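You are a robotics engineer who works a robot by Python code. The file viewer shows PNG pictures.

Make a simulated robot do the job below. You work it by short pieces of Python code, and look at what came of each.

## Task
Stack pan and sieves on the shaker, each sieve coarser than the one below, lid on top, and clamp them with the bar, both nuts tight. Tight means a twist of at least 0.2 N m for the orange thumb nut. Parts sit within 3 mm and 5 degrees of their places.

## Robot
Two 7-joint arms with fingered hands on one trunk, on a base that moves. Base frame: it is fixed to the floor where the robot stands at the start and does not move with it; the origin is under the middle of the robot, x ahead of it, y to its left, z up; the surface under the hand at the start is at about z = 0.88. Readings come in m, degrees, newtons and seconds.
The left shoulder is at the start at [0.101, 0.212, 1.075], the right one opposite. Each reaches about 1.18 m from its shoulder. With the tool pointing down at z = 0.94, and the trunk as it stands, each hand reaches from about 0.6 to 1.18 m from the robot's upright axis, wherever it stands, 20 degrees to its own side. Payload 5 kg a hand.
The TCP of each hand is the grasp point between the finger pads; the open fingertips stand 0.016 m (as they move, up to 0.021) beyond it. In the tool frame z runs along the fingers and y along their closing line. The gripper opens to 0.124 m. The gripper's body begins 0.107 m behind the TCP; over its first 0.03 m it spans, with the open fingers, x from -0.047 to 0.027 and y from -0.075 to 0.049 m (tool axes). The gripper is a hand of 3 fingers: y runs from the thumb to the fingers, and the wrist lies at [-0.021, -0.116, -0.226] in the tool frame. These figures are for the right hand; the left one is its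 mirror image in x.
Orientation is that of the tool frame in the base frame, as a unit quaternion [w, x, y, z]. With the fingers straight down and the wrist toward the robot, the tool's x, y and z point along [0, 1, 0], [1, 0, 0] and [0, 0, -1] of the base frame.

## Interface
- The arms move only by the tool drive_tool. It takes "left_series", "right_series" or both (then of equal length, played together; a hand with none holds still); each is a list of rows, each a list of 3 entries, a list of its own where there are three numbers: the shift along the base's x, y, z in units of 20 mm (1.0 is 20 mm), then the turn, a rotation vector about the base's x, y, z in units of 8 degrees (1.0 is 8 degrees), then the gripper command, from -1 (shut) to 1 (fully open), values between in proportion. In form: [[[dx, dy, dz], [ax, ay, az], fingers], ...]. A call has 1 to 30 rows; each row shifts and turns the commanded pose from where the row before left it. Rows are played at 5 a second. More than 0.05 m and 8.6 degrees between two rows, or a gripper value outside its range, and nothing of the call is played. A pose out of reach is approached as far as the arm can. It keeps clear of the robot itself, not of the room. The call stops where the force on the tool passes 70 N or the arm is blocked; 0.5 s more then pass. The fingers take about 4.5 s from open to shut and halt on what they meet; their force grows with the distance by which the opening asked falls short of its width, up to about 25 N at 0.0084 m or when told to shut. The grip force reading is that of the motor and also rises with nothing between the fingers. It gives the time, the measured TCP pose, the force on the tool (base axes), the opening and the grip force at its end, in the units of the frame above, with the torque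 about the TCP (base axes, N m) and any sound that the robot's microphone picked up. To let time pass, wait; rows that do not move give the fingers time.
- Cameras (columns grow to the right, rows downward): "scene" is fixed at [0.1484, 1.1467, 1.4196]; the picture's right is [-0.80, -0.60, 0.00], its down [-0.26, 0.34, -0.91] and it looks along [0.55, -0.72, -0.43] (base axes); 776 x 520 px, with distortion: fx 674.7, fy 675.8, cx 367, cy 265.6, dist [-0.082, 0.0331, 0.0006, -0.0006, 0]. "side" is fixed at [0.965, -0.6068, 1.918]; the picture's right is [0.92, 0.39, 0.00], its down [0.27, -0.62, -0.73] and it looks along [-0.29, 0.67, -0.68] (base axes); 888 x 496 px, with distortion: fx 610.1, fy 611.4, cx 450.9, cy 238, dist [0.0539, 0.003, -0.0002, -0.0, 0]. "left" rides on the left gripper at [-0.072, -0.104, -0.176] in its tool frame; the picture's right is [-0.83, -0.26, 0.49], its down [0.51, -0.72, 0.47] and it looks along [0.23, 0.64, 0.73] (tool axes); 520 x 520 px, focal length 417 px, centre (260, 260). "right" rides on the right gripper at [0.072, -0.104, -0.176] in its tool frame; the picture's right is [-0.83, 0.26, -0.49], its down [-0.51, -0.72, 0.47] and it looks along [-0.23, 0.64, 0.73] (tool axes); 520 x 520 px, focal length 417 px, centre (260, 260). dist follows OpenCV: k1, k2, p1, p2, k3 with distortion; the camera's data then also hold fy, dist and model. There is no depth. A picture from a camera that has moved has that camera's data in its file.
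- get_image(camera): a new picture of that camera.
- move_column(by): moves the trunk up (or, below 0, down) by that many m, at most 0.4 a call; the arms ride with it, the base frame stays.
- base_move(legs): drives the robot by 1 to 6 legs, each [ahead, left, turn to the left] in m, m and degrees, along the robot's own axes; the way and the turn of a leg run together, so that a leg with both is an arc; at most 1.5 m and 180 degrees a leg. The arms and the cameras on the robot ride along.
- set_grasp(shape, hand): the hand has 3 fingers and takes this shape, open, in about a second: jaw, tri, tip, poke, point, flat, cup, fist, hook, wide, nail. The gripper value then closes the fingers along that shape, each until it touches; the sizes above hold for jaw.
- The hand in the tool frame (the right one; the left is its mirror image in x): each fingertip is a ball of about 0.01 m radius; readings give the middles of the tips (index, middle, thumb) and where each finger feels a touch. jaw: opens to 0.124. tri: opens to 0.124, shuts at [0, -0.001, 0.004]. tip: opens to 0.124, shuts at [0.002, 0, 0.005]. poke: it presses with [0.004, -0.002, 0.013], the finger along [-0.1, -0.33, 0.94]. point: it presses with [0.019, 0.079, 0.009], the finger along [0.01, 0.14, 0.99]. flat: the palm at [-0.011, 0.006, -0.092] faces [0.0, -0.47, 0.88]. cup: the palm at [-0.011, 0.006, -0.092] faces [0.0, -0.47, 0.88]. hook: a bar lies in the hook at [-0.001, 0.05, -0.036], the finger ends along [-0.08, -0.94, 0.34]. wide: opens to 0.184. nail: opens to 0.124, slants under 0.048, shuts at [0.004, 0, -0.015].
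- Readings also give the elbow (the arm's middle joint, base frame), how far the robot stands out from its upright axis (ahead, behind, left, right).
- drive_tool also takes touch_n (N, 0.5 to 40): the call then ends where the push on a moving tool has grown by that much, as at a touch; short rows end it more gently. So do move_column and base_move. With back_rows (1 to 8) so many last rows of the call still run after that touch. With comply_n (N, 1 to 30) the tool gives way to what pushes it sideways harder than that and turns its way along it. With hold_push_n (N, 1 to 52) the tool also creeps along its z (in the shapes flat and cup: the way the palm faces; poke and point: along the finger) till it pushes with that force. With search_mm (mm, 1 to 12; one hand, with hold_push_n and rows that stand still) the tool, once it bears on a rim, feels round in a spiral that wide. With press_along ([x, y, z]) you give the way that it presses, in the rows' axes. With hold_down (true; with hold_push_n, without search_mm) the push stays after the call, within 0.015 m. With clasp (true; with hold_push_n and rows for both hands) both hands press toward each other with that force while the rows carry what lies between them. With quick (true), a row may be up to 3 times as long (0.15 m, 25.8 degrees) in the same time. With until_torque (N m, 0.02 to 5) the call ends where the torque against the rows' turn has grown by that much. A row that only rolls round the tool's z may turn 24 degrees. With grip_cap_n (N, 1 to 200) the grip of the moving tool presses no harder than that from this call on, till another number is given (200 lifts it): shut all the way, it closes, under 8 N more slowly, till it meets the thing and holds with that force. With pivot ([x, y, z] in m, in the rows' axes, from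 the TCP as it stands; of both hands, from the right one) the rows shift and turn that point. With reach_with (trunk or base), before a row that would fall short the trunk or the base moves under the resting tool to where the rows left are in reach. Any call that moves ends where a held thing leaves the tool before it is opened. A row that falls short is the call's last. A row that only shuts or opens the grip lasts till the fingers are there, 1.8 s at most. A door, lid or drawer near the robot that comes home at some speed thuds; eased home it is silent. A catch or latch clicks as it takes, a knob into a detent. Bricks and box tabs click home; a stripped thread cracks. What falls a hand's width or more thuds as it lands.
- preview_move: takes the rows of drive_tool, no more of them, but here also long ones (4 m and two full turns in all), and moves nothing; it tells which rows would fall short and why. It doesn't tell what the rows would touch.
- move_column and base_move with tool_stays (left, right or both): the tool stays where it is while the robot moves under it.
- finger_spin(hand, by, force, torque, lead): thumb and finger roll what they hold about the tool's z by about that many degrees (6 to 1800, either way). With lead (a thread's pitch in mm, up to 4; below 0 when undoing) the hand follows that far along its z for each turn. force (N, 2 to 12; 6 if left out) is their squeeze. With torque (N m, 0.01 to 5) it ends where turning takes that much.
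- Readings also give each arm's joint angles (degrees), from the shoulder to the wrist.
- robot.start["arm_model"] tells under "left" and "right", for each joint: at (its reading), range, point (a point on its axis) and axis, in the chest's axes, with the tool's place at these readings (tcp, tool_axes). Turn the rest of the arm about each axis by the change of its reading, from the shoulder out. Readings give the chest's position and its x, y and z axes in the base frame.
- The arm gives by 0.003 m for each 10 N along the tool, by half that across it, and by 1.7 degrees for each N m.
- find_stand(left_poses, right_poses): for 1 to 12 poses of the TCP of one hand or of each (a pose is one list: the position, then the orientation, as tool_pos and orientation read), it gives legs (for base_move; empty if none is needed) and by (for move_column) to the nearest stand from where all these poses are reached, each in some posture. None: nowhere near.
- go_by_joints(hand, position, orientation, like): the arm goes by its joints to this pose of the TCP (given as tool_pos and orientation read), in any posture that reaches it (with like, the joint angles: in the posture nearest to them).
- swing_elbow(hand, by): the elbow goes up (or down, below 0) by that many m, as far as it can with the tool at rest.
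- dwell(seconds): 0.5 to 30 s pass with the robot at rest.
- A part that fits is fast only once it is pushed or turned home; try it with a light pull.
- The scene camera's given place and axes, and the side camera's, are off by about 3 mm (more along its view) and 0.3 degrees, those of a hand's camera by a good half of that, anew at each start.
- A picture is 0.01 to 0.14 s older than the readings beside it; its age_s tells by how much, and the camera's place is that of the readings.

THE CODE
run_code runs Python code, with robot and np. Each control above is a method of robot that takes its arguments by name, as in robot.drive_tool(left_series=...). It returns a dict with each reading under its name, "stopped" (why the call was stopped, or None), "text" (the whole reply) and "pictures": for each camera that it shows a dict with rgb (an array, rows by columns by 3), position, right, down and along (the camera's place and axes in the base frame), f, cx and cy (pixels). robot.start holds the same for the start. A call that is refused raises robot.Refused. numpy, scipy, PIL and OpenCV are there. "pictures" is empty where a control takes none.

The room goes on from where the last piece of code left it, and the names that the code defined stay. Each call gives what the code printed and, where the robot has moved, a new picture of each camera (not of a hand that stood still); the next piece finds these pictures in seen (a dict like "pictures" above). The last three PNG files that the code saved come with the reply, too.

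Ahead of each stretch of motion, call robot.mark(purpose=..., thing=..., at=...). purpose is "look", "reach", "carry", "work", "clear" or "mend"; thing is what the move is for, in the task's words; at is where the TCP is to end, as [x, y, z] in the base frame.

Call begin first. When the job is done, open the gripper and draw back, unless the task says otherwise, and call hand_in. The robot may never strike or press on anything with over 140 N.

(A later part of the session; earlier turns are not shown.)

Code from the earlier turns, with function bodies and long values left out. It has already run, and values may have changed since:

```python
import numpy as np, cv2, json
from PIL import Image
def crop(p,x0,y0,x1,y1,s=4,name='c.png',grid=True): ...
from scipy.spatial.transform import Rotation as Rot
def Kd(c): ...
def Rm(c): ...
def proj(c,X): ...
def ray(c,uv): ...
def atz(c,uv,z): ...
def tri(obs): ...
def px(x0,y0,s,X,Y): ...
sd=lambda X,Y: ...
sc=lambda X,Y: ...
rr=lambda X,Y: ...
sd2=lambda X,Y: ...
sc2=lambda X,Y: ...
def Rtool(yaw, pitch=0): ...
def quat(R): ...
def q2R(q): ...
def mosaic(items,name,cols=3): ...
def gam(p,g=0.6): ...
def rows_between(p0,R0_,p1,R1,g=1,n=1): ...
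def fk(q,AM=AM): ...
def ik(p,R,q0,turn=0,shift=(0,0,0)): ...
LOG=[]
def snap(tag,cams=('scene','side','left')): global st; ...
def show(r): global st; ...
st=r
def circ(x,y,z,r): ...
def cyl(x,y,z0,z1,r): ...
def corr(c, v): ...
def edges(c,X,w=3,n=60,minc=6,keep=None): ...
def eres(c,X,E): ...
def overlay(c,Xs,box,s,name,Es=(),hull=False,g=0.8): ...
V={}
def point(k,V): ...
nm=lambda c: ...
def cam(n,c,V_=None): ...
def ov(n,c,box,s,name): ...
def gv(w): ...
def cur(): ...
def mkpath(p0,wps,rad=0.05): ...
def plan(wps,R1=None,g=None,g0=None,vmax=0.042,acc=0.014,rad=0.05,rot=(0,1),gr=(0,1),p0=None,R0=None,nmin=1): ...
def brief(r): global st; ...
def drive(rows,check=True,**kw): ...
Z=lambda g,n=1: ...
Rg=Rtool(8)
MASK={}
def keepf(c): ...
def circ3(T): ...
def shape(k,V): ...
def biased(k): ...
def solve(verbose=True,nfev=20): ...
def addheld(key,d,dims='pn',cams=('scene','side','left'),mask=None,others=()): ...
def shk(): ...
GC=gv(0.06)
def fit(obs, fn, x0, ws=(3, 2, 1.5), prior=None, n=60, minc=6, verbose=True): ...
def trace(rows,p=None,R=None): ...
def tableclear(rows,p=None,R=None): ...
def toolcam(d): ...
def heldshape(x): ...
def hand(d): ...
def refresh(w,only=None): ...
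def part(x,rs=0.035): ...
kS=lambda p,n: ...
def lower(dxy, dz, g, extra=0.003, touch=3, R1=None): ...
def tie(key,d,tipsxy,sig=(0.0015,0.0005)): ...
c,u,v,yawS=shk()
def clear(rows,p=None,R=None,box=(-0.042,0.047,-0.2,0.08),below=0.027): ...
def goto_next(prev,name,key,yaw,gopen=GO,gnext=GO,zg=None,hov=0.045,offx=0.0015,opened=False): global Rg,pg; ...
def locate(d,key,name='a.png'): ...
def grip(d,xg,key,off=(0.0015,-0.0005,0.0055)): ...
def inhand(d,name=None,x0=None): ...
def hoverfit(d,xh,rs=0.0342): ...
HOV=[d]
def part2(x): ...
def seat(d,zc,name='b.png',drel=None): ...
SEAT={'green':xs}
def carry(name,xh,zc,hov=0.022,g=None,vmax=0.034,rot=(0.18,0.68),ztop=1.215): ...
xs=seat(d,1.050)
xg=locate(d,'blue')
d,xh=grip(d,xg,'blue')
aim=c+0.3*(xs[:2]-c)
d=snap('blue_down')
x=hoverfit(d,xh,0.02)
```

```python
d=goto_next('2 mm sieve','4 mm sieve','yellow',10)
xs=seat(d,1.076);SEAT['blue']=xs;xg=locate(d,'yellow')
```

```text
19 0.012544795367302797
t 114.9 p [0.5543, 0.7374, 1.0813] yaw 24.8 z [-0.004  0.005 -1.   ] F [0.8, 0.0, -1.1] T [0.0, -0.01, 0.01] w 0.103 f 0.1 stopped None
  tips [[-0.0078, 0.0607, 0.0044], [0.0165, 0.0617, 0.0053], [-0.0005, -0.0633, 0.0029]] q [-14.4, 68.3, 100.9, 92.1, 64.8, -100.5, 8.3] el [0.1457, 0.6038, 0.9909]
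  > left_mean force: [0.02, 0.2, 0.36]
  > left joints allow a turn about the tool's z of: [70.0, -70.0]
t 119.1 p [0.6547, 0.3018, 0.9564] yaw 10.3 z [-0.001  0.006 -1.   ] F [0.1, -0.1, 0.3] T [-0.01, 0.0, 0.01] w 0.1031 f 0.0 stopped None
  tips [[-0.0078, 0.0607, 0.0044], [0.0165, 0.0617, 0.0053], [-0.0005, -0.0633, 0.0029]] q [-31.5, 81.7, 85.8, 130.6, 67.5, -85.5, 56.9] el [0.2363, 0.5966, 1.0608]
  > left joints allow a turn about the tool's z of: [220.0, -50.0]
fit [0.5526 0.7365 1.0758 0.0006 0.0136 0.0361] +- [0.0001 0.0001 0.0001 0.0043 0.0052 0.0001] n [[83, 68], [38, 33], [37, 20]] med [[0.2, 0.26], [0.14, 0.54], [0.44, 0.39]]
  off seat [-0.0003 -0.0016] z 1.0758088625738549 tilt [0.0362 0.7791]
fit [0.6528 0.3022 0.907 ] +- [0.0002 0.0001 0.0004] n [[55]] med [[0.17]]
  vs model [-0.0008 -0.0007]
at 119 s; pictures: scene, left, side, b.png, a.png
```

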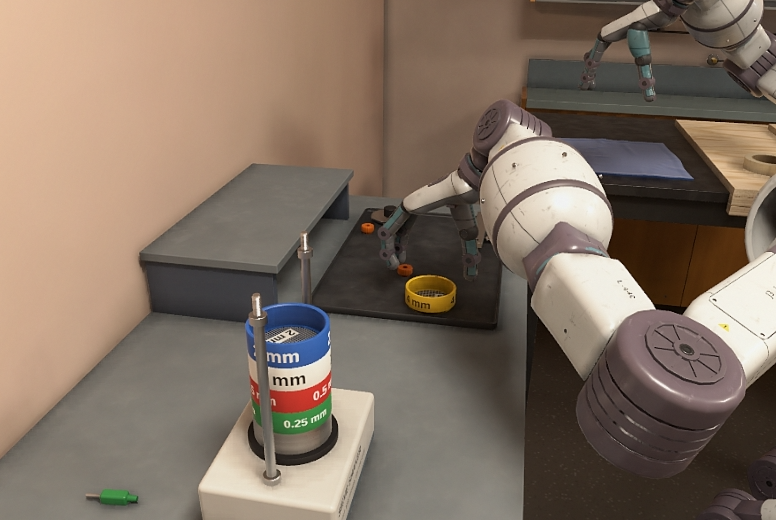

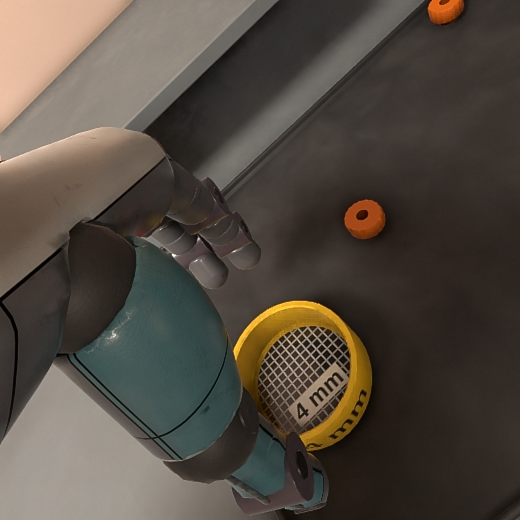

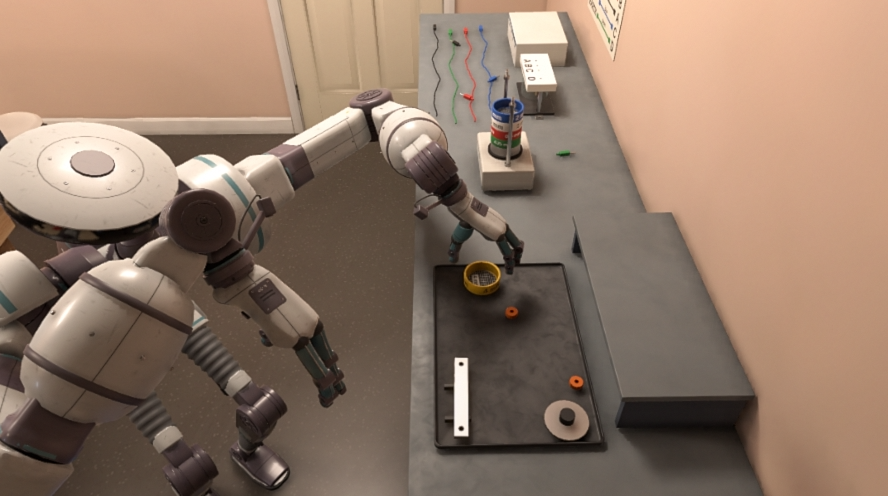

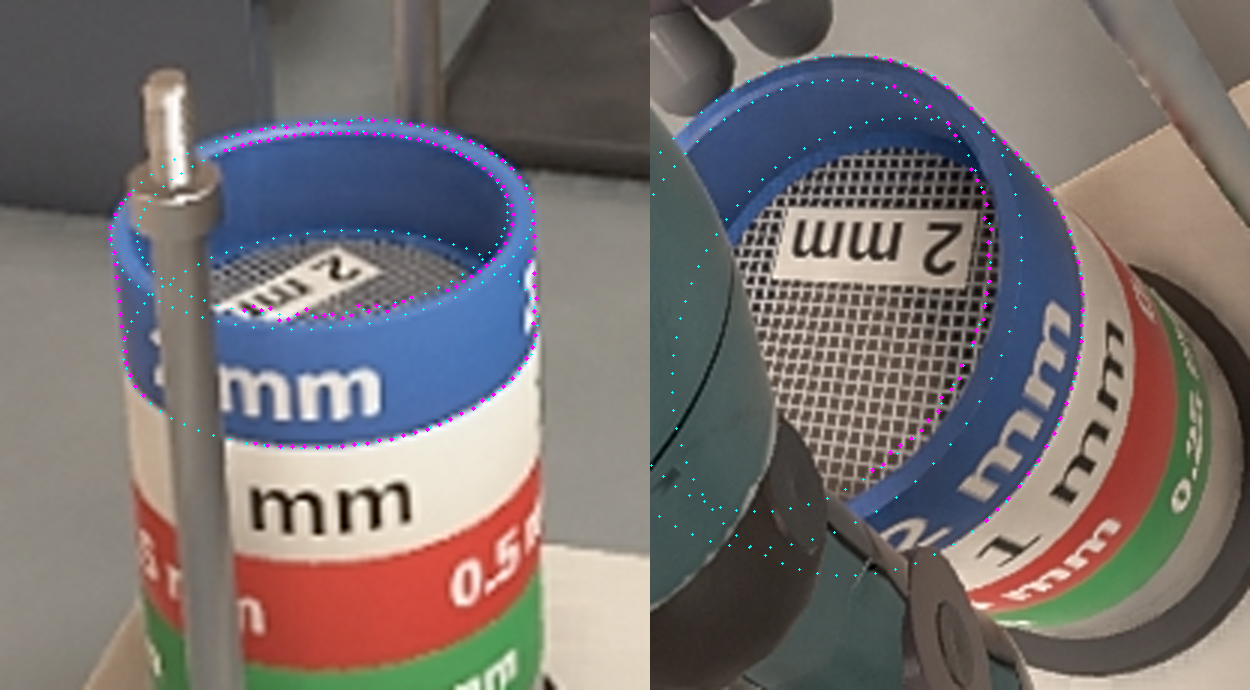

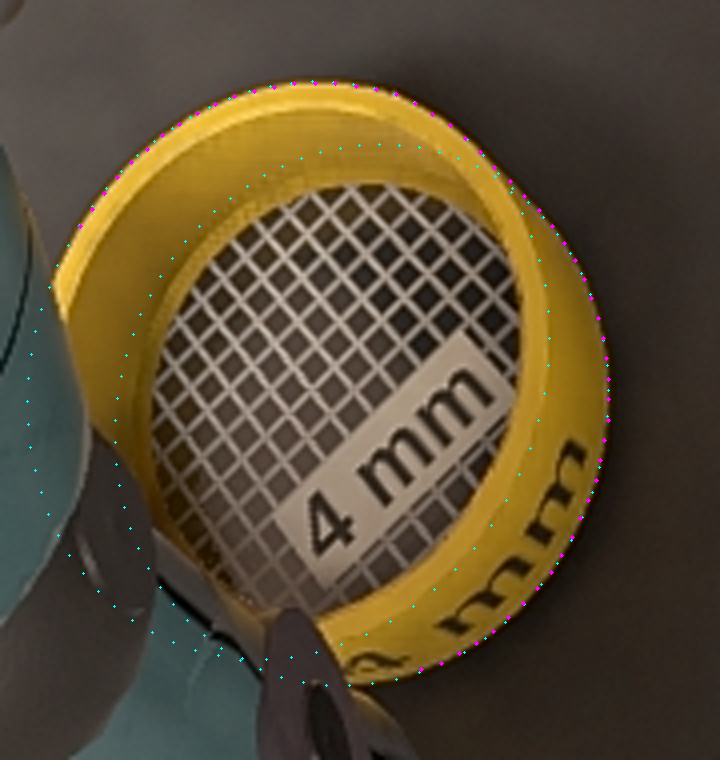

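```python
d,xh=grip(d,xg,'yellow')
assert len(st['left_touch'])==3 and 0.071<st['left_gripper_width']<0.078 and -0.0012<xh[0]<0.0035
d=carry('4 mm sieve',xh,1.102,rot=(0.2,0.75),hov=0.018);HOV.append(d);x=hoverfit(d,xh,0.033)
```

```text
t 121.9 p [0.6544, 0.3003, 0.913] yaw 9.9 z [ 0.006 -0.002 -1.   ] F [-0.7, 0.4, -0.8] T [0.02, 0.02, 0.01] w 0.0732 f 15.1 stopped None
  tips [[-0.0084, 0.0456, 0.0052], [0.0164, 0.0464, 0.0056], [0.0003, -0.0474, 0.0039]] q [-33.2, 80.1, 81.0, 131.7, 63.3, -80.2, 58.3] el [0.224, 0.6035, 1.0554]
  > left_mean force: [0.1, 0.14, 0.04]
  > left_touch: [[-0.0073, 0.0382, 0.005], [0.0144, 0.0401, 0.0048], [0.0012, -0.0402, 0.004]]
  > left joints allow a turn about the tool's z of: [220.0, -110.0]
fit [0.0028 0.0001 0.0055 0.0034 0.0018] +- [0.0002 0.0004 0.0008 0.0251 0.0114] n [[38]] med [[0.11]]
   tips centre [ 0.0055 -0.    ] tilt deg [0.1942 0.1058]
24 0.034 0.011144610601244213
t 127.2 p [0.555, 0.7374, 1.1281] yaw 25.4 z [-0.008 -0.005 -1.   ] F [0.7, 1.3, -0.6] T [0.0, -0.01, -0.01] w 0.0738 f 15.6 stopped None
  tips [[-0.0088, 0.0459, 0.0057], [0.0154, 0.0467, 0.0053], [-0.0011, -0.0471, 0.0043]] q [-15.2, 72.7, 105.9, 88.5, 63.9, -105.1, 7.8] el [0.1726, 0.6082, 1.0183]
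  > left_touch: [[-0.007, 0.0393, 0.005], [0.0139, 0.0398, 0.005], [-0.0003, -0.0398, 0.004]]
  > left joints allow a turn about the tool's z of: [60.0, -60.0]
fit [ 0.5534  0.7383  1.1204 -0.0035  0.0008] +- [0.0002 0.0001 0.0002 0.0084 0.0098] n [[38], [59], [39]] med [[0.24], [0.19], [0.38]]
  by hand [0.5533 0.7384 1.1214] off seat [0.0005 0.0002] tilt [-0.2029  0.0455]
at 127 s; pictures: scene, left, side, a.png
```

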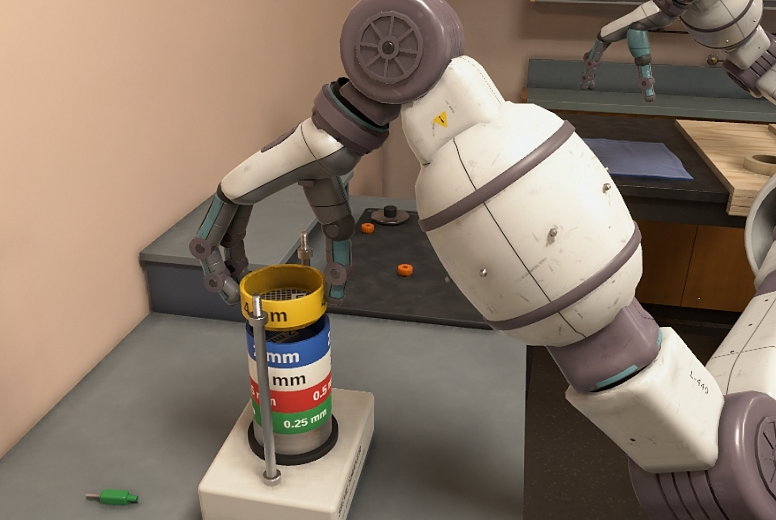

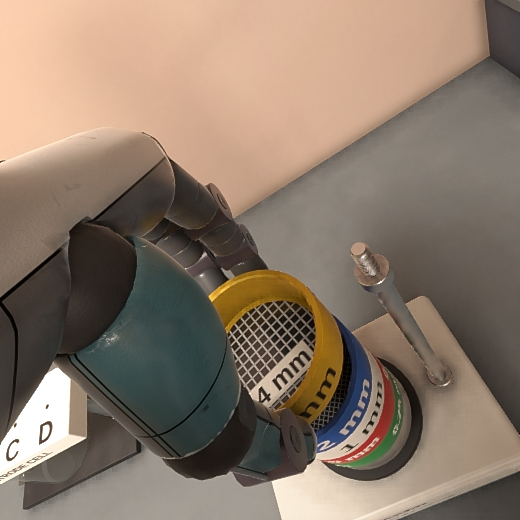

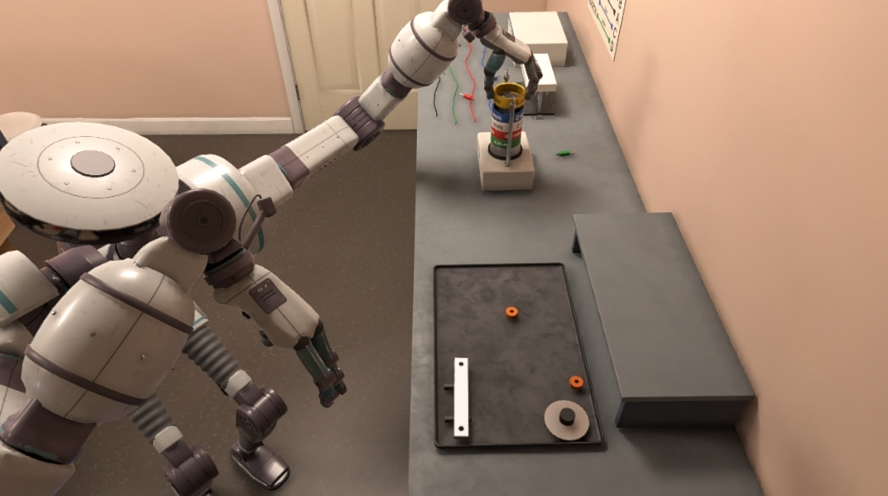

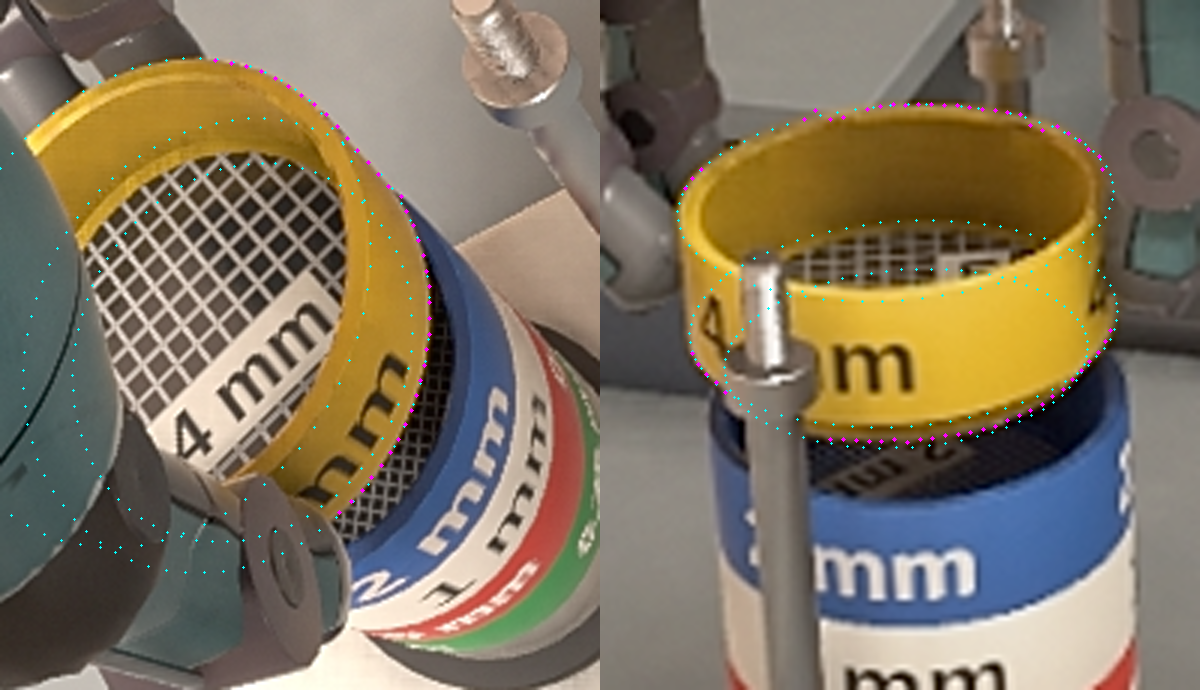

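```python
lower(np.array([-0.0003,-0.0006]),x[2]-1.102,GC,extra=0.002);d=snap('yellow_down');x=hoverfit(d,xh,0.02)
# lid from the near hand-camera views
ls=[l for l in LOG if l['tag'] in('green_above','green_grip','white_above','white_grip')]
fn=lambda x:[circ(x[0],x[1],x[2],x[4]),cyl(x[0],x[1],x[2],x[3],x[5])]
xl,Es=fit([(cam('left',l['left']),None) for l in ls],fn,[*V['knob'],0.899,0.916,0.0407,0.0137])
ims=[]
for l,E in zip(ls,Es):
    cc=cam('left',l['left']);q=proj(cc,[*xl[:2],0.9])[0].round();ims.append(overlay(cc,fn(xl),(q[0]-70,q[1]-60,q[0]+70,q[1]+60),4,None,E))
Image.fromarray(np.vstack([np.hstack(ims[:2]),np.hstack(ims[2:])])).save('b.png')
```

```text
t 129.2 p [0.5537, 0.737, 1.1086] yaw 25.4 z [-0.002 -0.003 -1.   ] F [0.1, -0.1, 1.0] T [0.01, -0.04, -0.01] w 0.0738 f 15.7 stopped stopped in row 6 (left hand): the force on the tool changed by as much as was asked; the commanded pose now lies on the row's line, as far along as the tool got
  tips [[-0.0088, 0.0459, 0.0057], [0.0154, 0.0467, 0.0053], [-0.0011, -0.0471, 0.0043]] q [-14.8, 70.9, 103.9, 90.1, 64.4, -103.3, 8.4] el [0.1598, 0.6054, 1.0053]
  > left_touch: [[-0.0067, 0.0399, 0.0052], [0.0136, 0.04, 0.0048], [-0.0001, -0.0399, 0.004]]
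  > left joints allow a turn about the tool's z of: [70.0, -60.0]
  > stopped in row 6 (left hand): the force on the tool changed by as much as was asked; the commanded pose now lies on the row's line, as far along as the tool got
  sank 0.019500000000000073 expected 0.01835938037753082
fit [ 0.5523  0.7381  1.1032 -0.0012  0.009 ] +- [0.0002 0.0001 0.0002 0.0075 0.008 ] n [[38], [59], [36]] med [[0.15], [0.15], [0.32]]
  by hand [0.5529 0.7387 1.1024] off seat [-0.0006 -0.    ] tilt [-0.0663  0.5164]
fit [0.9228 0.0359 0.899  0.9165 0.0407 0.0136] +- [0.0001 0.0001 0.0001 0.0002 0.0001 0.0001] n [[56, 55], [60, 60], [59, 58], [53, 59]] med [[0.86, 0.94], [0.15, 0.17], [0.42, 0.49], [0.76, 0.56]]
at 129 s; pictures: scene, left, side, a.png, b.png
```

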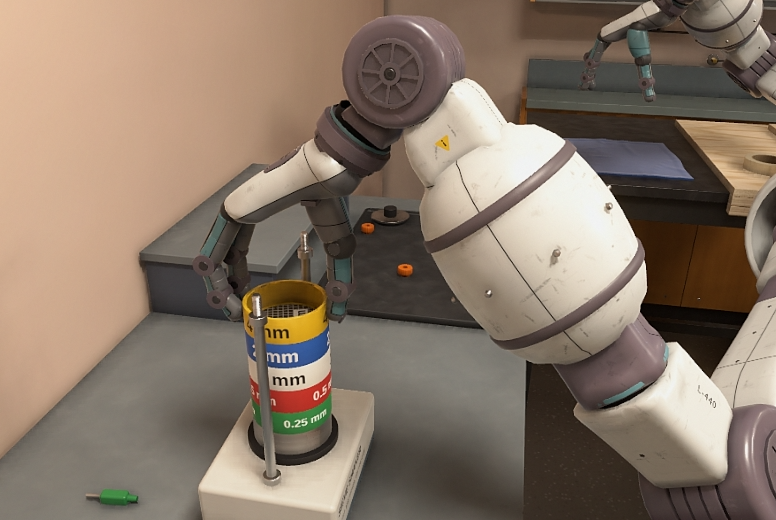

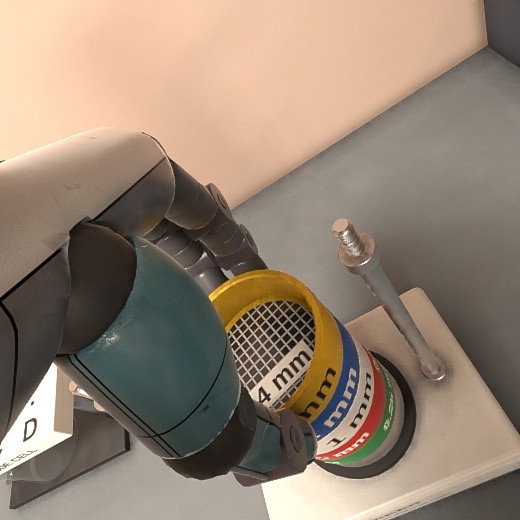

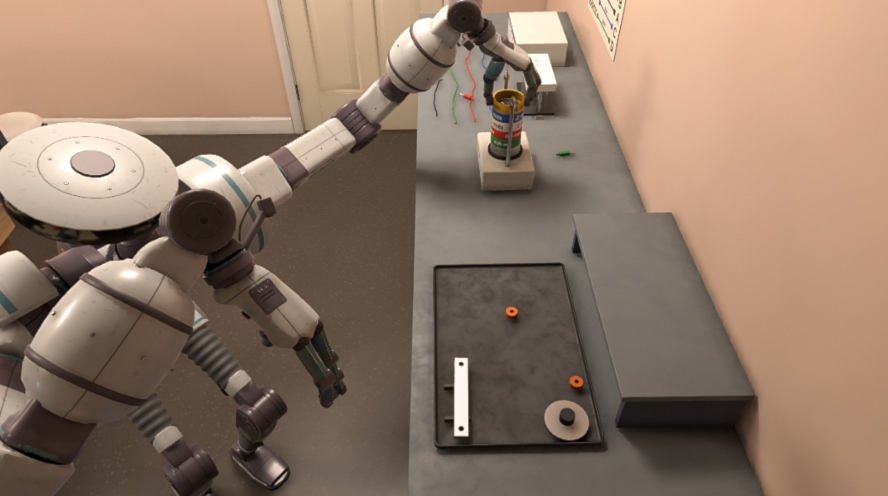

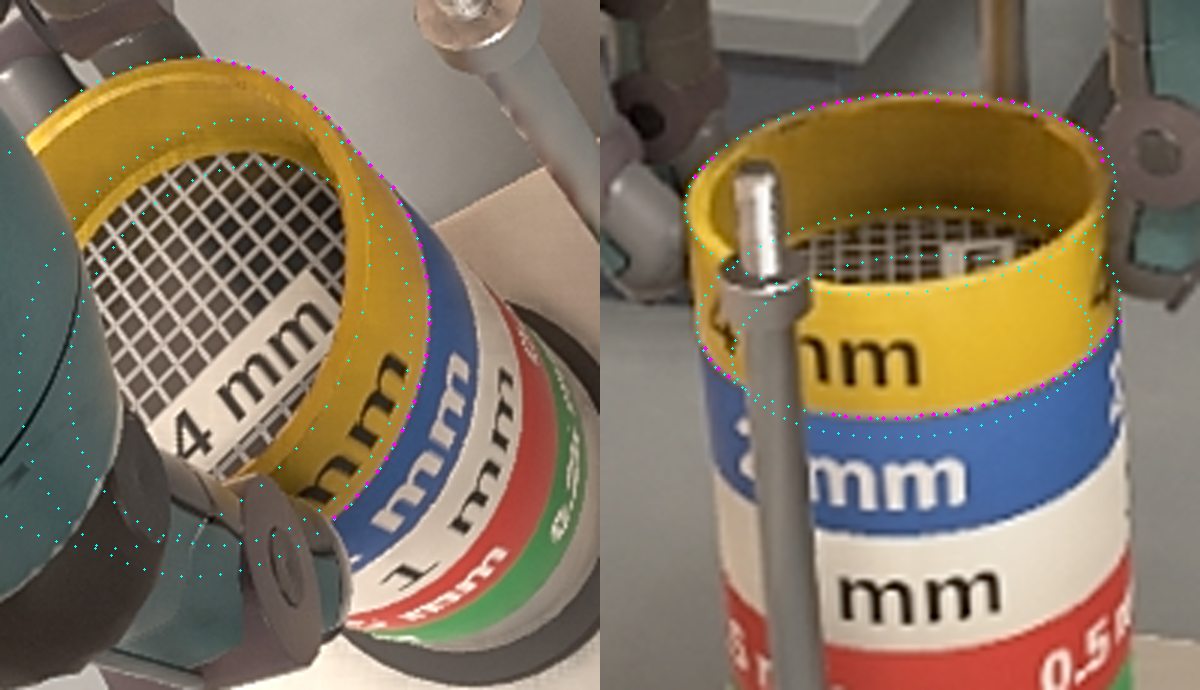

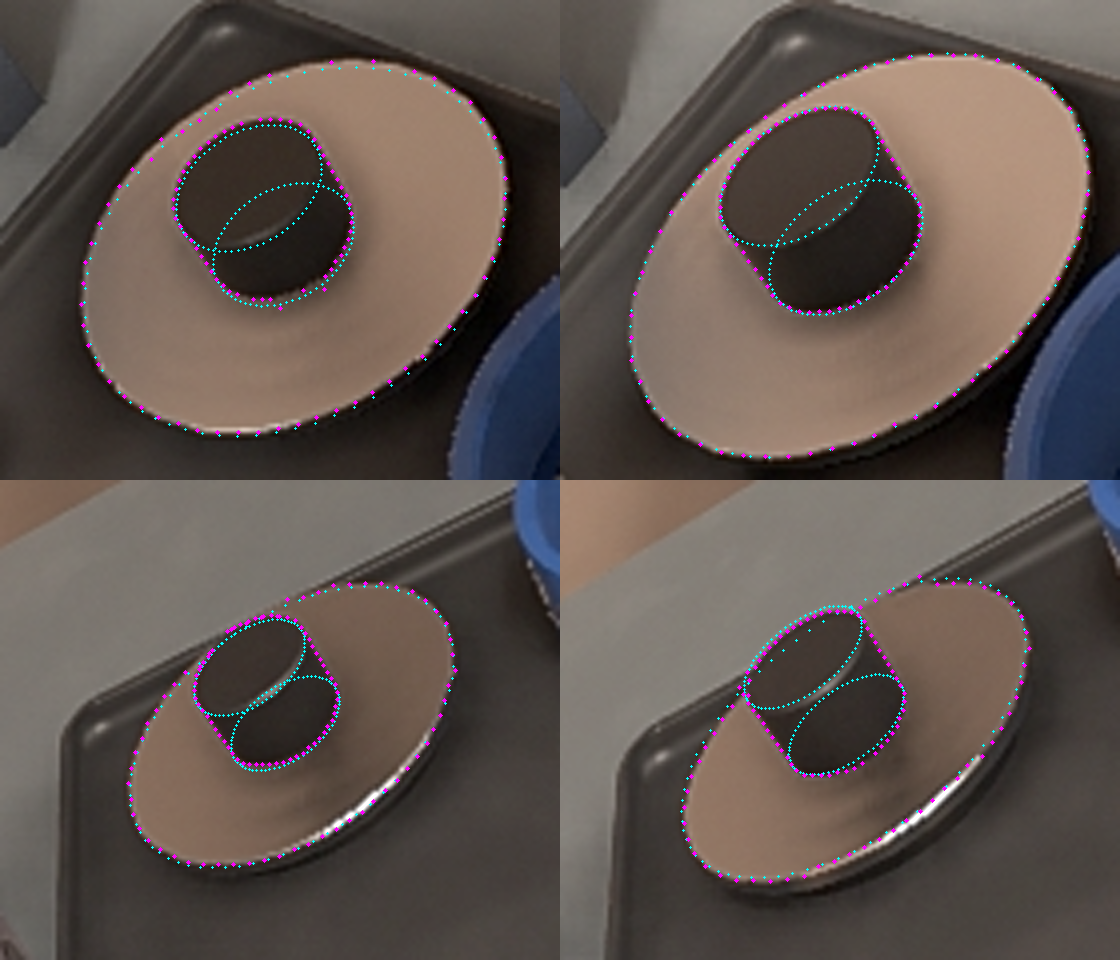

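```python
GL=gv(0.052)
d=goto_next('4 mm sieve','lid','knob',-35,gnext=GL,zg=0.917,offx=0.003,hov=0.04)
xs=seat(d,1.102);SEAT['yellow']=xs
HM50=[(0,150),(130,118),(165,140),(215,178),(258,230),(285,295),(265,310),(245,320),(245,380),(295,390),(315,425),(305,465),(245,485),(180,485),(100,405),(50,365),(0,460)]
MASK[id(d['left'])]=[HM50];cL=cam('left',d['left'])
lidf=lambda x:[circ(x[0],x[1],x[2],0.0407),cyl(x[0],x[1],x[2],x[2]+0.0175,0.0137)]
xg,Es=fit([(cL,keepf(d['left']))],lidf,[*xl[:2],0.899],ws=(5,3,2),prior=[.005,.005,.0005],n=90)
overlay(cL,lidf(xg),(220,280,400,470),4,'a.png',Es[0]);
```

```text
25 0.009159102125712235
t 130.6 p [0.5538, 0.737, 1.1082] yaw 25.4 z [-0.008 -0.005 -1.   ] F [0.4, -0.1, 0.1] T [0.02, -0.02, 0.03] w 0.1065 f 0.1 stopped None
  tips [[-0.0085, 0.0622, 0.0057], [0.0162, 0.0606, 0.0042], [-0.0003, -0.0631, 0.0039]] q [-14.8, 70.9, 103.9, 90.1, 64.4, -103.4, 8.4] el [0.1603, 0.6069, 1.0084]
  > left_mean force: [0.15, 0.21, 0.26]
  > left joints allow a turn about the tool's z of: [70.0, -60.0]
t 136.3 p [0.9233, 0.0315, 0.958] yaw -35.0 z [-0.001  0.002 -1.   ] F [-0.5, 0.5, 0.2] T [0.02, -0.02, -0.02] w 0.0531 f 0.0 stopped None
  tips [[-0.0088, 0.0362, 0.0047], [0.0142, 0.0363, 0.0036], [-0.0002, -0.036, 0.0032]] q [-46.7, 124.2, 92.3, 86.8, 85.0, -62.2, 13.8] el [0.5164, 0.4114, 1.1184]
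  > left joints allow a turn about the tool's z of: [90.0, -110.0]
fit [ 0.5521  0.7381  1.1027  0.0104 -0.0053  0.0369] +- [0.0001 0.0001 0.0001 0.0037 0.0048 0.0001] n [[84, 76], [38, 37], [35, 22]] med [[0.2, 0.32], [0.38, 0.23], [0.23, 0.38]]
  off seat [-0.0008  0.    ] z 1.1026702747438035 tilt [ 0.5946 -0.3057]
fit [0.9225 0.0352 0.8994] +- [0.0002 0.0001 0.0003] n [[63, 66]] med [[0.15, 0.16]]
at 136 s; pictures: scene, left, side, b.png, a.png
```

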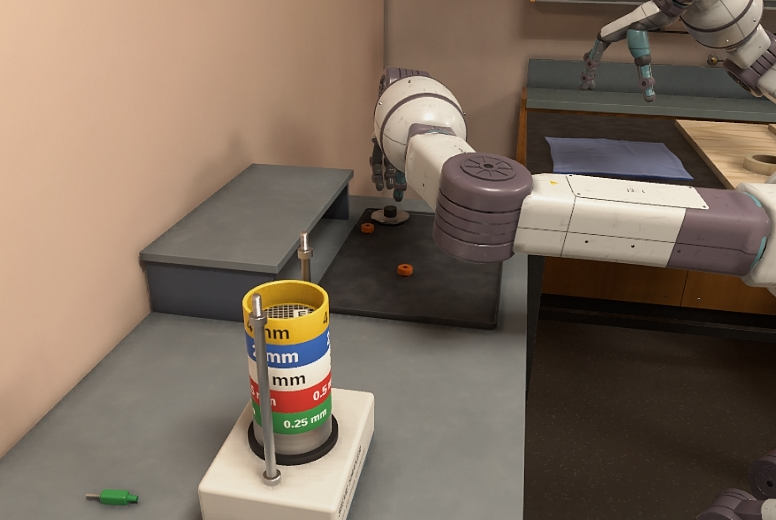

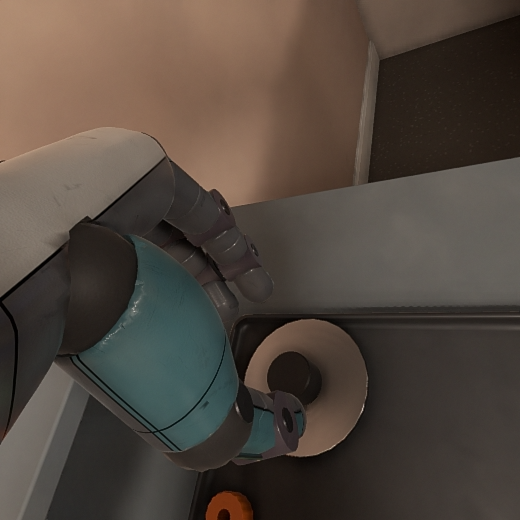

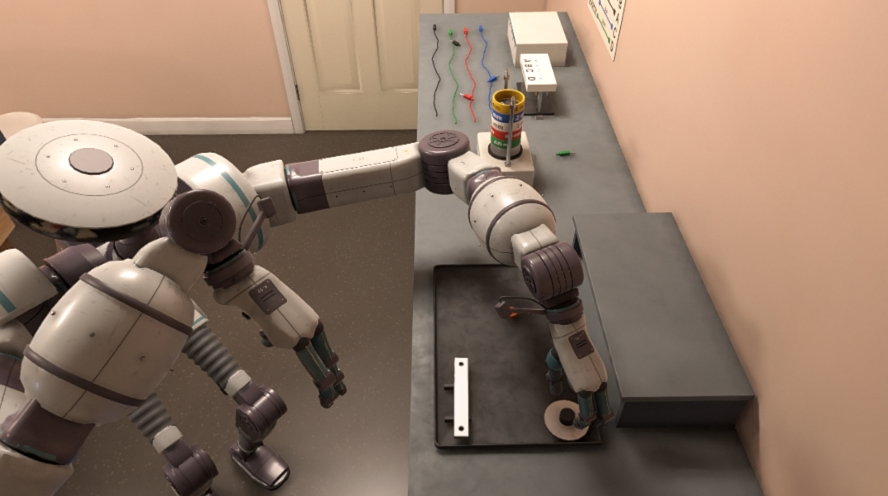

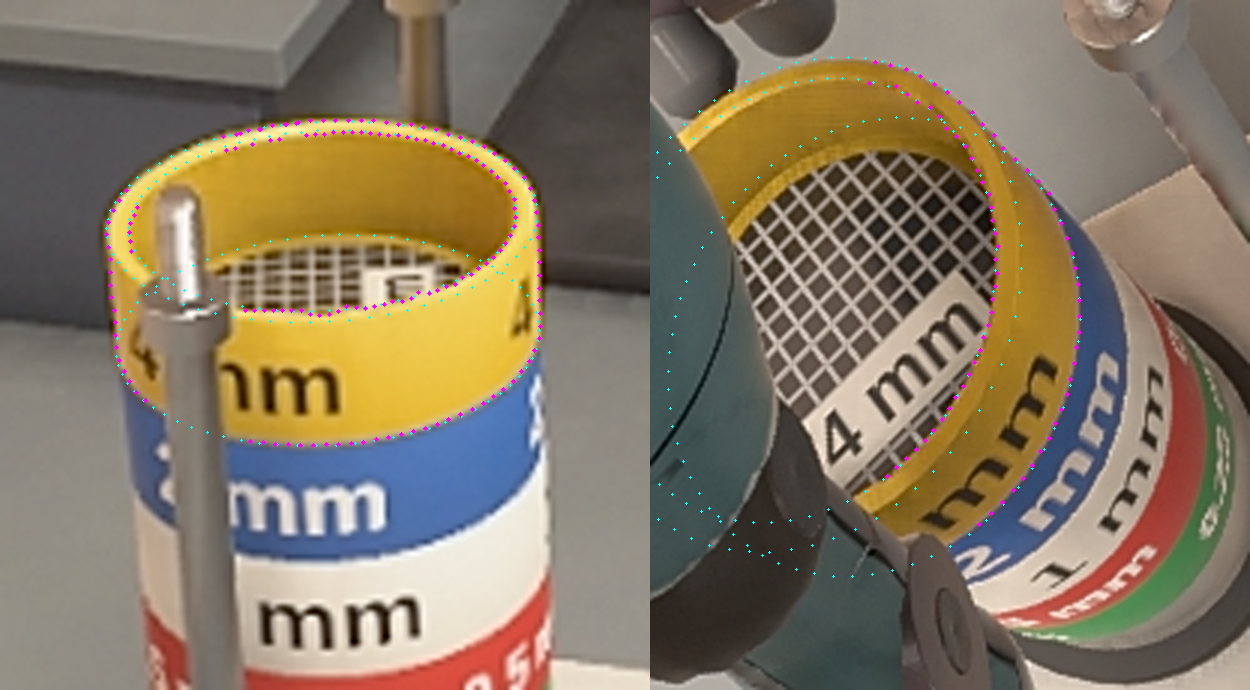

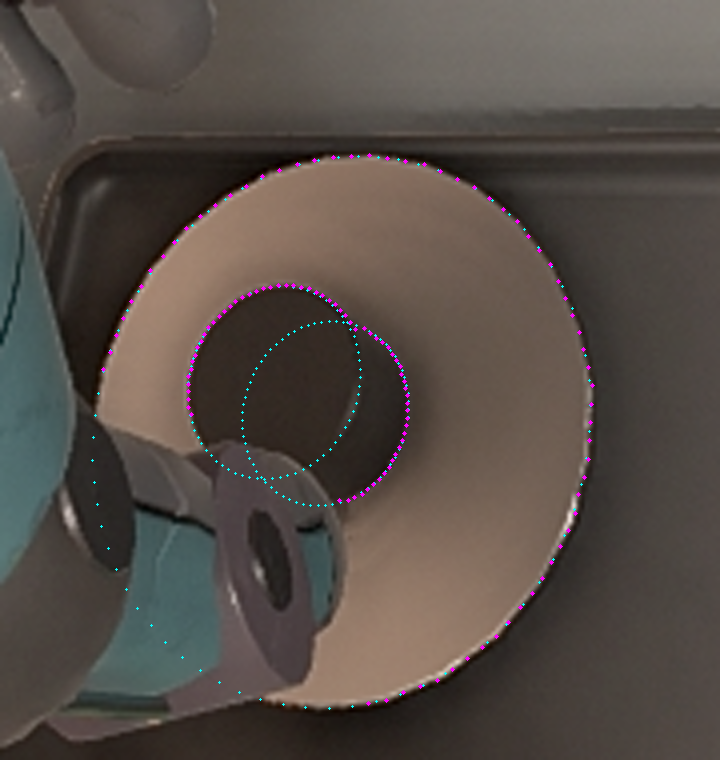

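```python
hp,hR=hand(d);p,R=cur()
tg=p+(np.array(xg)-Rg@np.array([0.002,0.001,0.0165])-hp);print(tg)
GK=gv(0.008)
drive(plan([tg],Rg,g=GL,acc=0.007)+Z(GL)+Z(GK,2),grip_cap_n=12);d=snap('lid_grip')
def lidshape(x,s=1):
    Rr=Rot.from_rotvec([x[3],x[4],0]).as_matrix();o=np.array(x[:3])
    return [cyl(0,0,0,-s*0.0035,0.0408)@Rr.T+o,cyl(0,0,0,s*0.0175,0.0137)@Rr.T+o]
HM25=[(0,150),(130,118),(165,140),(215,178),(262,235),(296,305),(290,335),(305,380),(310,425),(295,450),(245,475),(180,485),(100,405),(50,365),(0,460)]
MASK[id(d['left'])]=[HM25]
xh,Es=fit([(toolcam(d),keepf(d['left']))],lambda x:lidshape(x,-1)[:1],[0.002,0.001,0.0165,0,0],ws=(5,3,2),prior=[.003,.001,.001,.02,.02],n=100)
overlay(toolcam(d),lidshape(xh,-1),(200,250,380,450),5,'a.png',Es[0]);
```

```text
[0.9208 0.0351 0.9169]
t 139.1 p [0.9205, 0.0341, 0.9159] yaw -35.0 z [-0.001  0.002 -1.   ] F [1.2, -1.0, 0.1] T [0.01, -0.02, 0.0] w 0.0233 f 8.1 stopped None
  tips [[-0.0073, 0.0176, 0.0046], [0.0157, 0.0198, 0.0052], [-0.0002, -0.0214, 0.0036]] q [-48.6, 123.3, 90.1, 88.1, 83.7, -58.4, 14.7] el [0.512, 0.4192, 1.1039]
  > left_mean force: [0.06, 0.01, 0.22]
  > left_touch: [[-0.0022, 0.0125, 0.0034], [0.0117, 0.0118, 0.004], [0.001, -0.013, 0.0036]]
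  > left joints allow a turn about the tool's z of: [90.0, -120.0]
fit [ 0.0037  0.0014  0.0164  0.0115 -0.0038] +- [0.0002 0.0005 0.0009 0.0156 0.0174] n [[37]] med [[0.18]]
at 139 s; pictures: scene, left, side, a.png
```

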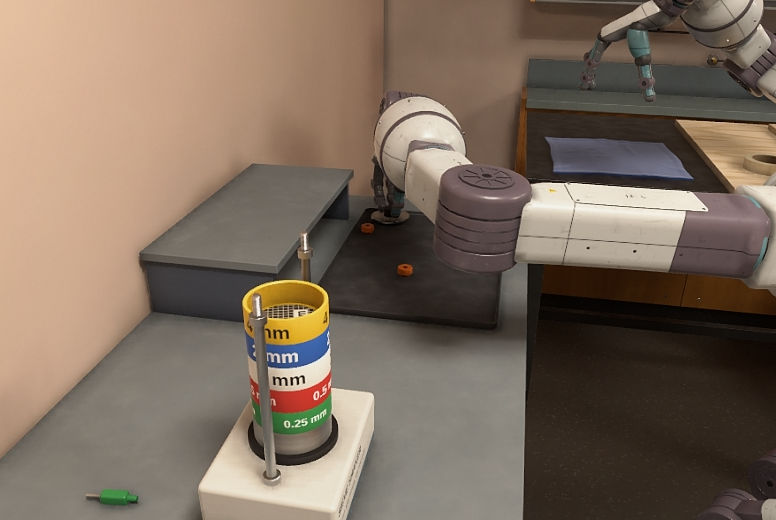

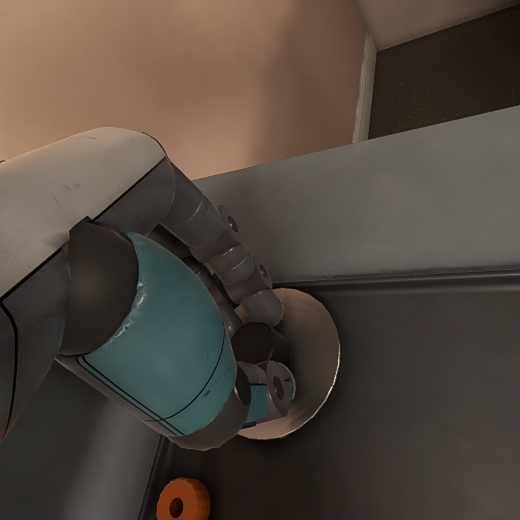

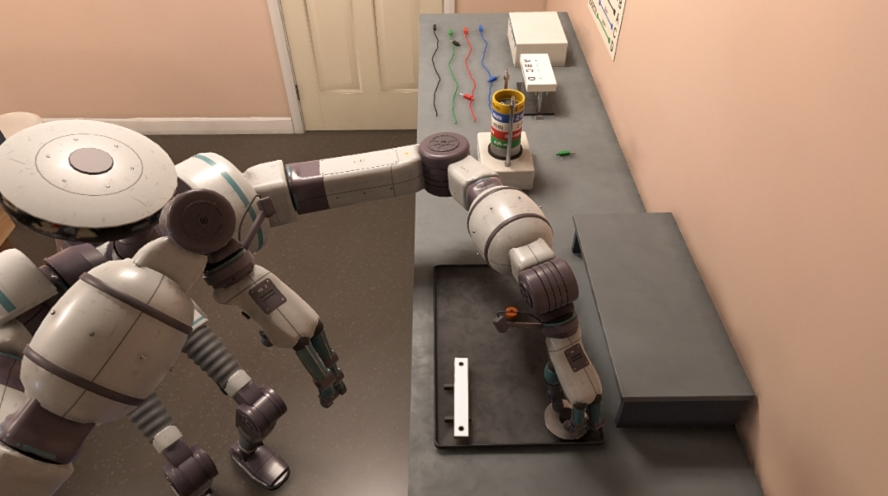

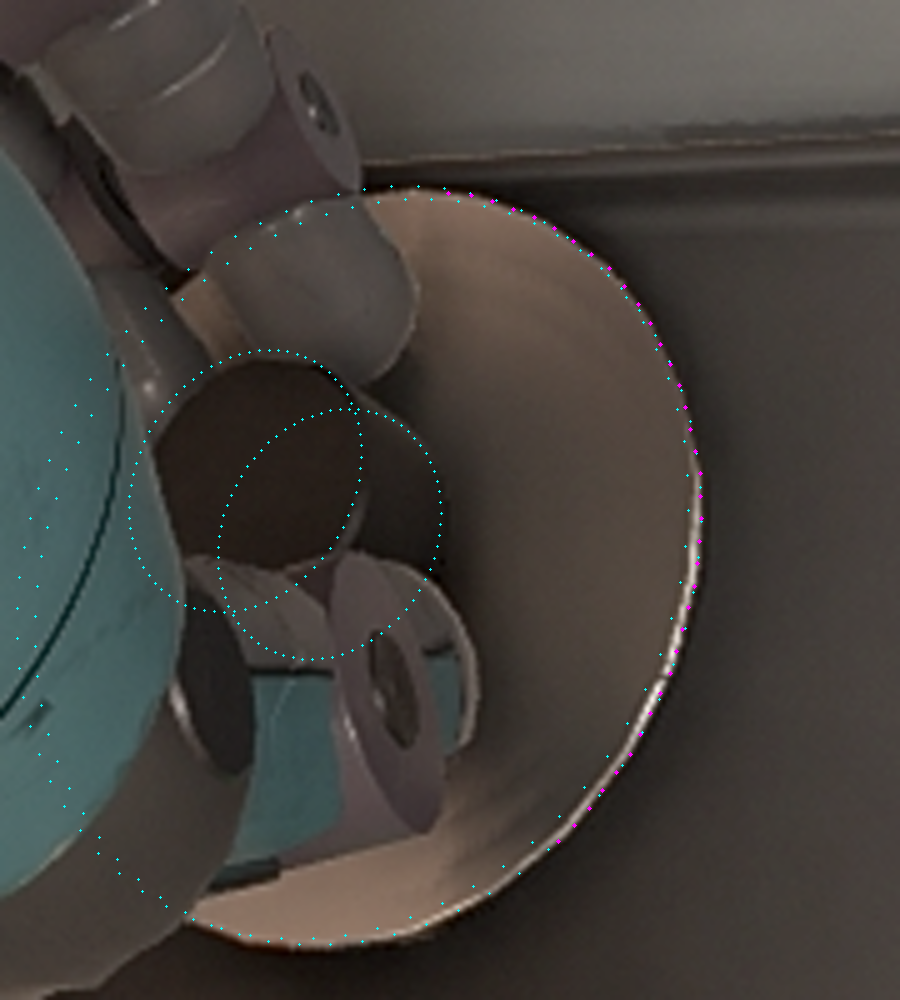

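```python
xh[:2]=[0.003,0.001]
d=carry('lid',xh,1.1195,rot=(0.15,0.72),hov=0.018,g=GK,ztop=1.218);HOV.append(d)
def lidfit(d,xh,skirt=True):
    hp,hR=hand(d);MASK[id(d['left'])]=[HM25];x0=hp+hR@xh[:3]
    cs=cam('scene',d['scene']);q=proj(cs,x0)[0].round()
    kS=lambda p,n:not (248<p[0]<268) and not (n[1]<-0.85) and not (skirt and n[1]>0.75)
    obs=[(cam('left',d['left']),keepf(d['left'])),(cs,kS),(cam('side',d['side']),lambda p,n:abs(n[0])>0.4)]
    x,Es=fit(obs,lambda x:lidshape(x)[:1],[*x0,0,0],ws=(4,2,1.5),prior=[.003,.003,.003,.05,.05],n=100,minc=5)
    print('  by hand',x0,'off seat',x[:2]-c,'tilt',np.degrees(x[3:]))
    a=overlay(obs[0][0],lidshape(x),(200,250,400,480),3,None,Es[0]);b=overlay(cs,lidshape(x),(q[0]-60,q[1]-50,q[0]+60,q[1]+88),5,None,Es[1])
    Image.fromarray(np.hstack([a,b])).save('a.png');return x
x=lidfit(d,xh)
```

```text
30 0.037000000000000005 0.013318054192029541
t 145.6 p [0.5531, 0.7352, 1.1552] yaw 25.2 z [-0.001  0.003 -1.   ] F [0.0, 0.3, -0.4] T [-0.01, 0.0, -0.02] w 0.0191 f 8.2 stopped None
  tips [[-0.0085, 0.018, 0.005], [0.0153, 0.0178, 0.0045], [-0.0001, -0.0215, 0.0041]] q [-12.1, 75.6, 106.9, 86.8, 61.6, -108.4, 6.3] el [0.1913, 0.6054, 1.0289]
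  > left_touch: [[-0.0041, 0.0124, 0.0045], [0.0115, 0.0118, 0.0051], [0.0012, -0.0128, 0.0041]]
  > left joints allow a turn about the tool's z of: [60.0, -50.0]
fit [ 0.5517  0.739   1.1377 -0.0024  0.0057] +- [0.0002 0.0001 0.0003 0.0123 0.0103] n [[37], [27], [23]] med [[0.23], [0.13], [0.41]]
  by hand [0.5533 0.739  1.139 ] off seat [-0.0012  0.0009] tilt [-0.139   0.3251]
at 146 s; pictures: scene, left, side, a.png
```

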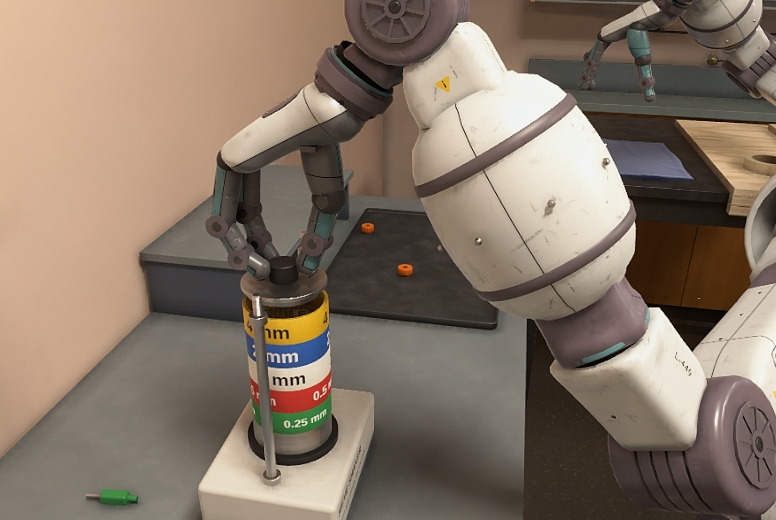

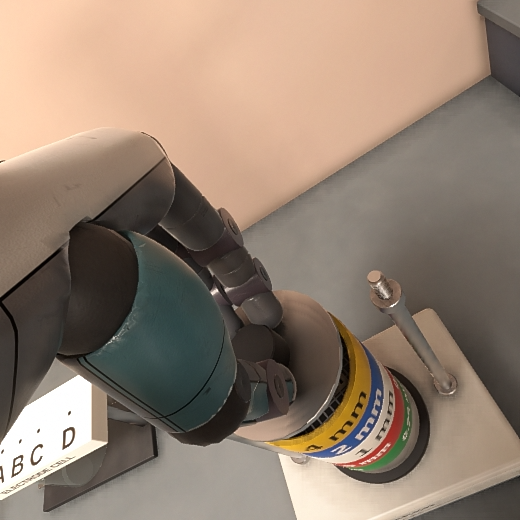

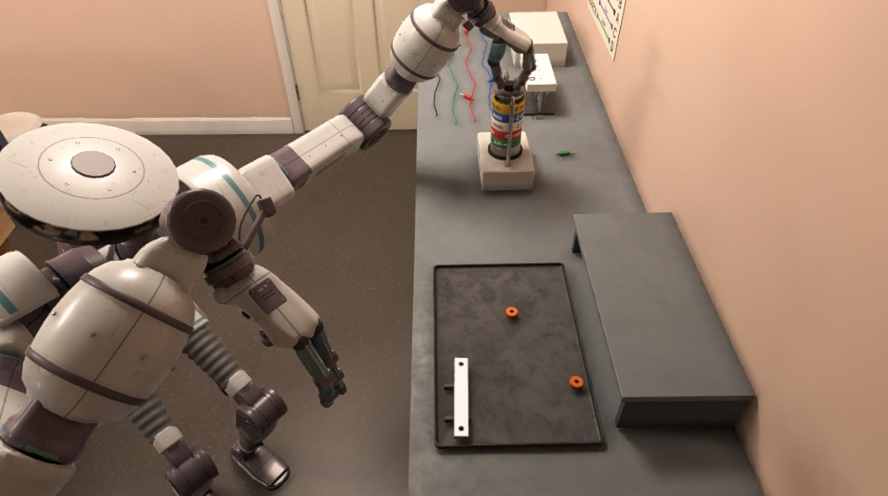

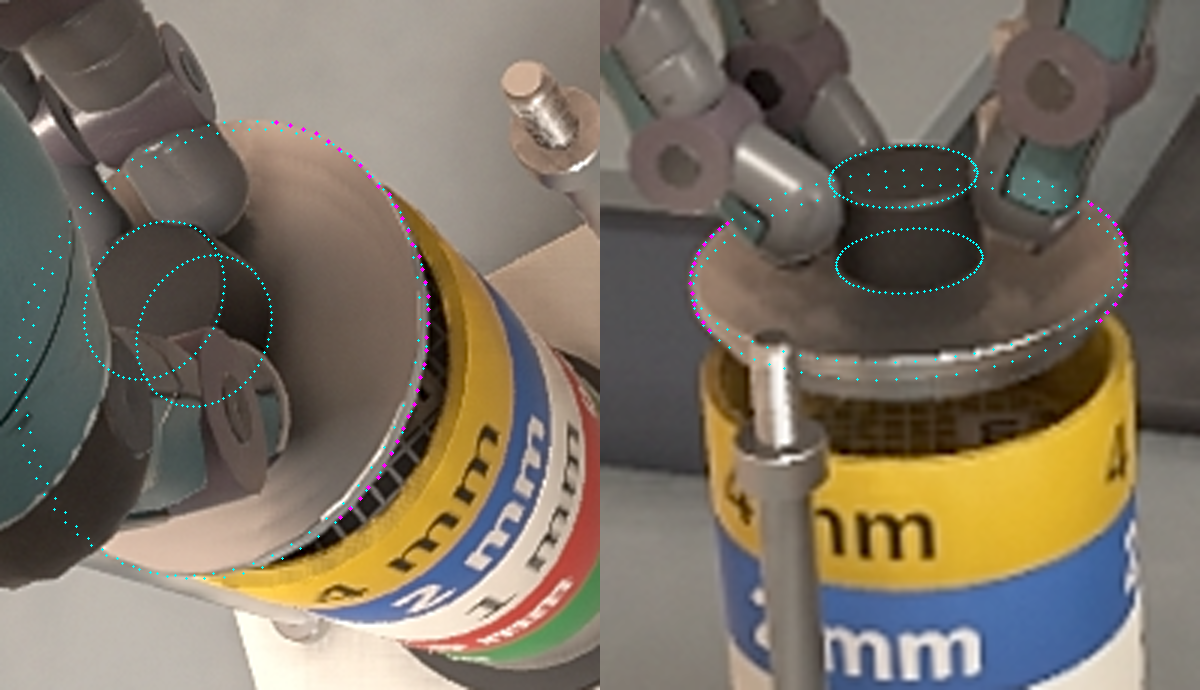

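```python
lower(np.array([0.0002,-0.0005]),x[2]-1.1195,GK,extra=0.003);d=snap('lid_down');x=lidfit(d,xh,False)
```

```text
t 147.6 p [0.5549, 0.7347, 1.1354] yaw 25.2 z [-0.001  0.003 -1.   ] F [0.6, 0.3, -0.3] T [-0.01, 0.0, 0.01] w 0.0207 f 10.0 stopped stopped in row 7 (left hand): the force on the tool changed by as much as was asked; the commanded pose now lies on the row's line, as far along as the tool got
  tips [[-0.008, 0.0175, 0.0037], [0.0156, 0.0193, 0.0037], [0.0001, -0.0209, 0.0034]] q [-11.8, 73.7, 104.9, 88.4, 62.4, -106.7, 7.0] el [0.1815, 0.6102, 1.0179]
  > left_touch: [[-0.003, 0.0123, 0.0041], [0.0122, 0.0127, 0.0044], [0.0013, -0.0113, 0.0032]]
  > left joints allow a turn about the tool's z of: [60.0, -60.0]
  > stopped in row 7 (left hand): the force on the tool changed by as much as was asked; the commanded pose now lies on the row's line, as far along as the tool got
  sank 0.01980000000000004 expected 0.018180931287573365
fit [ 0.5527  0.7387  1.1193 -0.0068 -0.0007] +- [0.0002 0.0001 0.0002 0.0067 0.0074] n [[38], [55], [23]] med [[0.31], [0.11], [0.32]]
  by hand [0.5538 0.7387 1.1205] off seat [-0.0002  0.0006] tilt [-0.3879 -0.0417]
at 148 s; pictures: scene, left, side, a.png
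```

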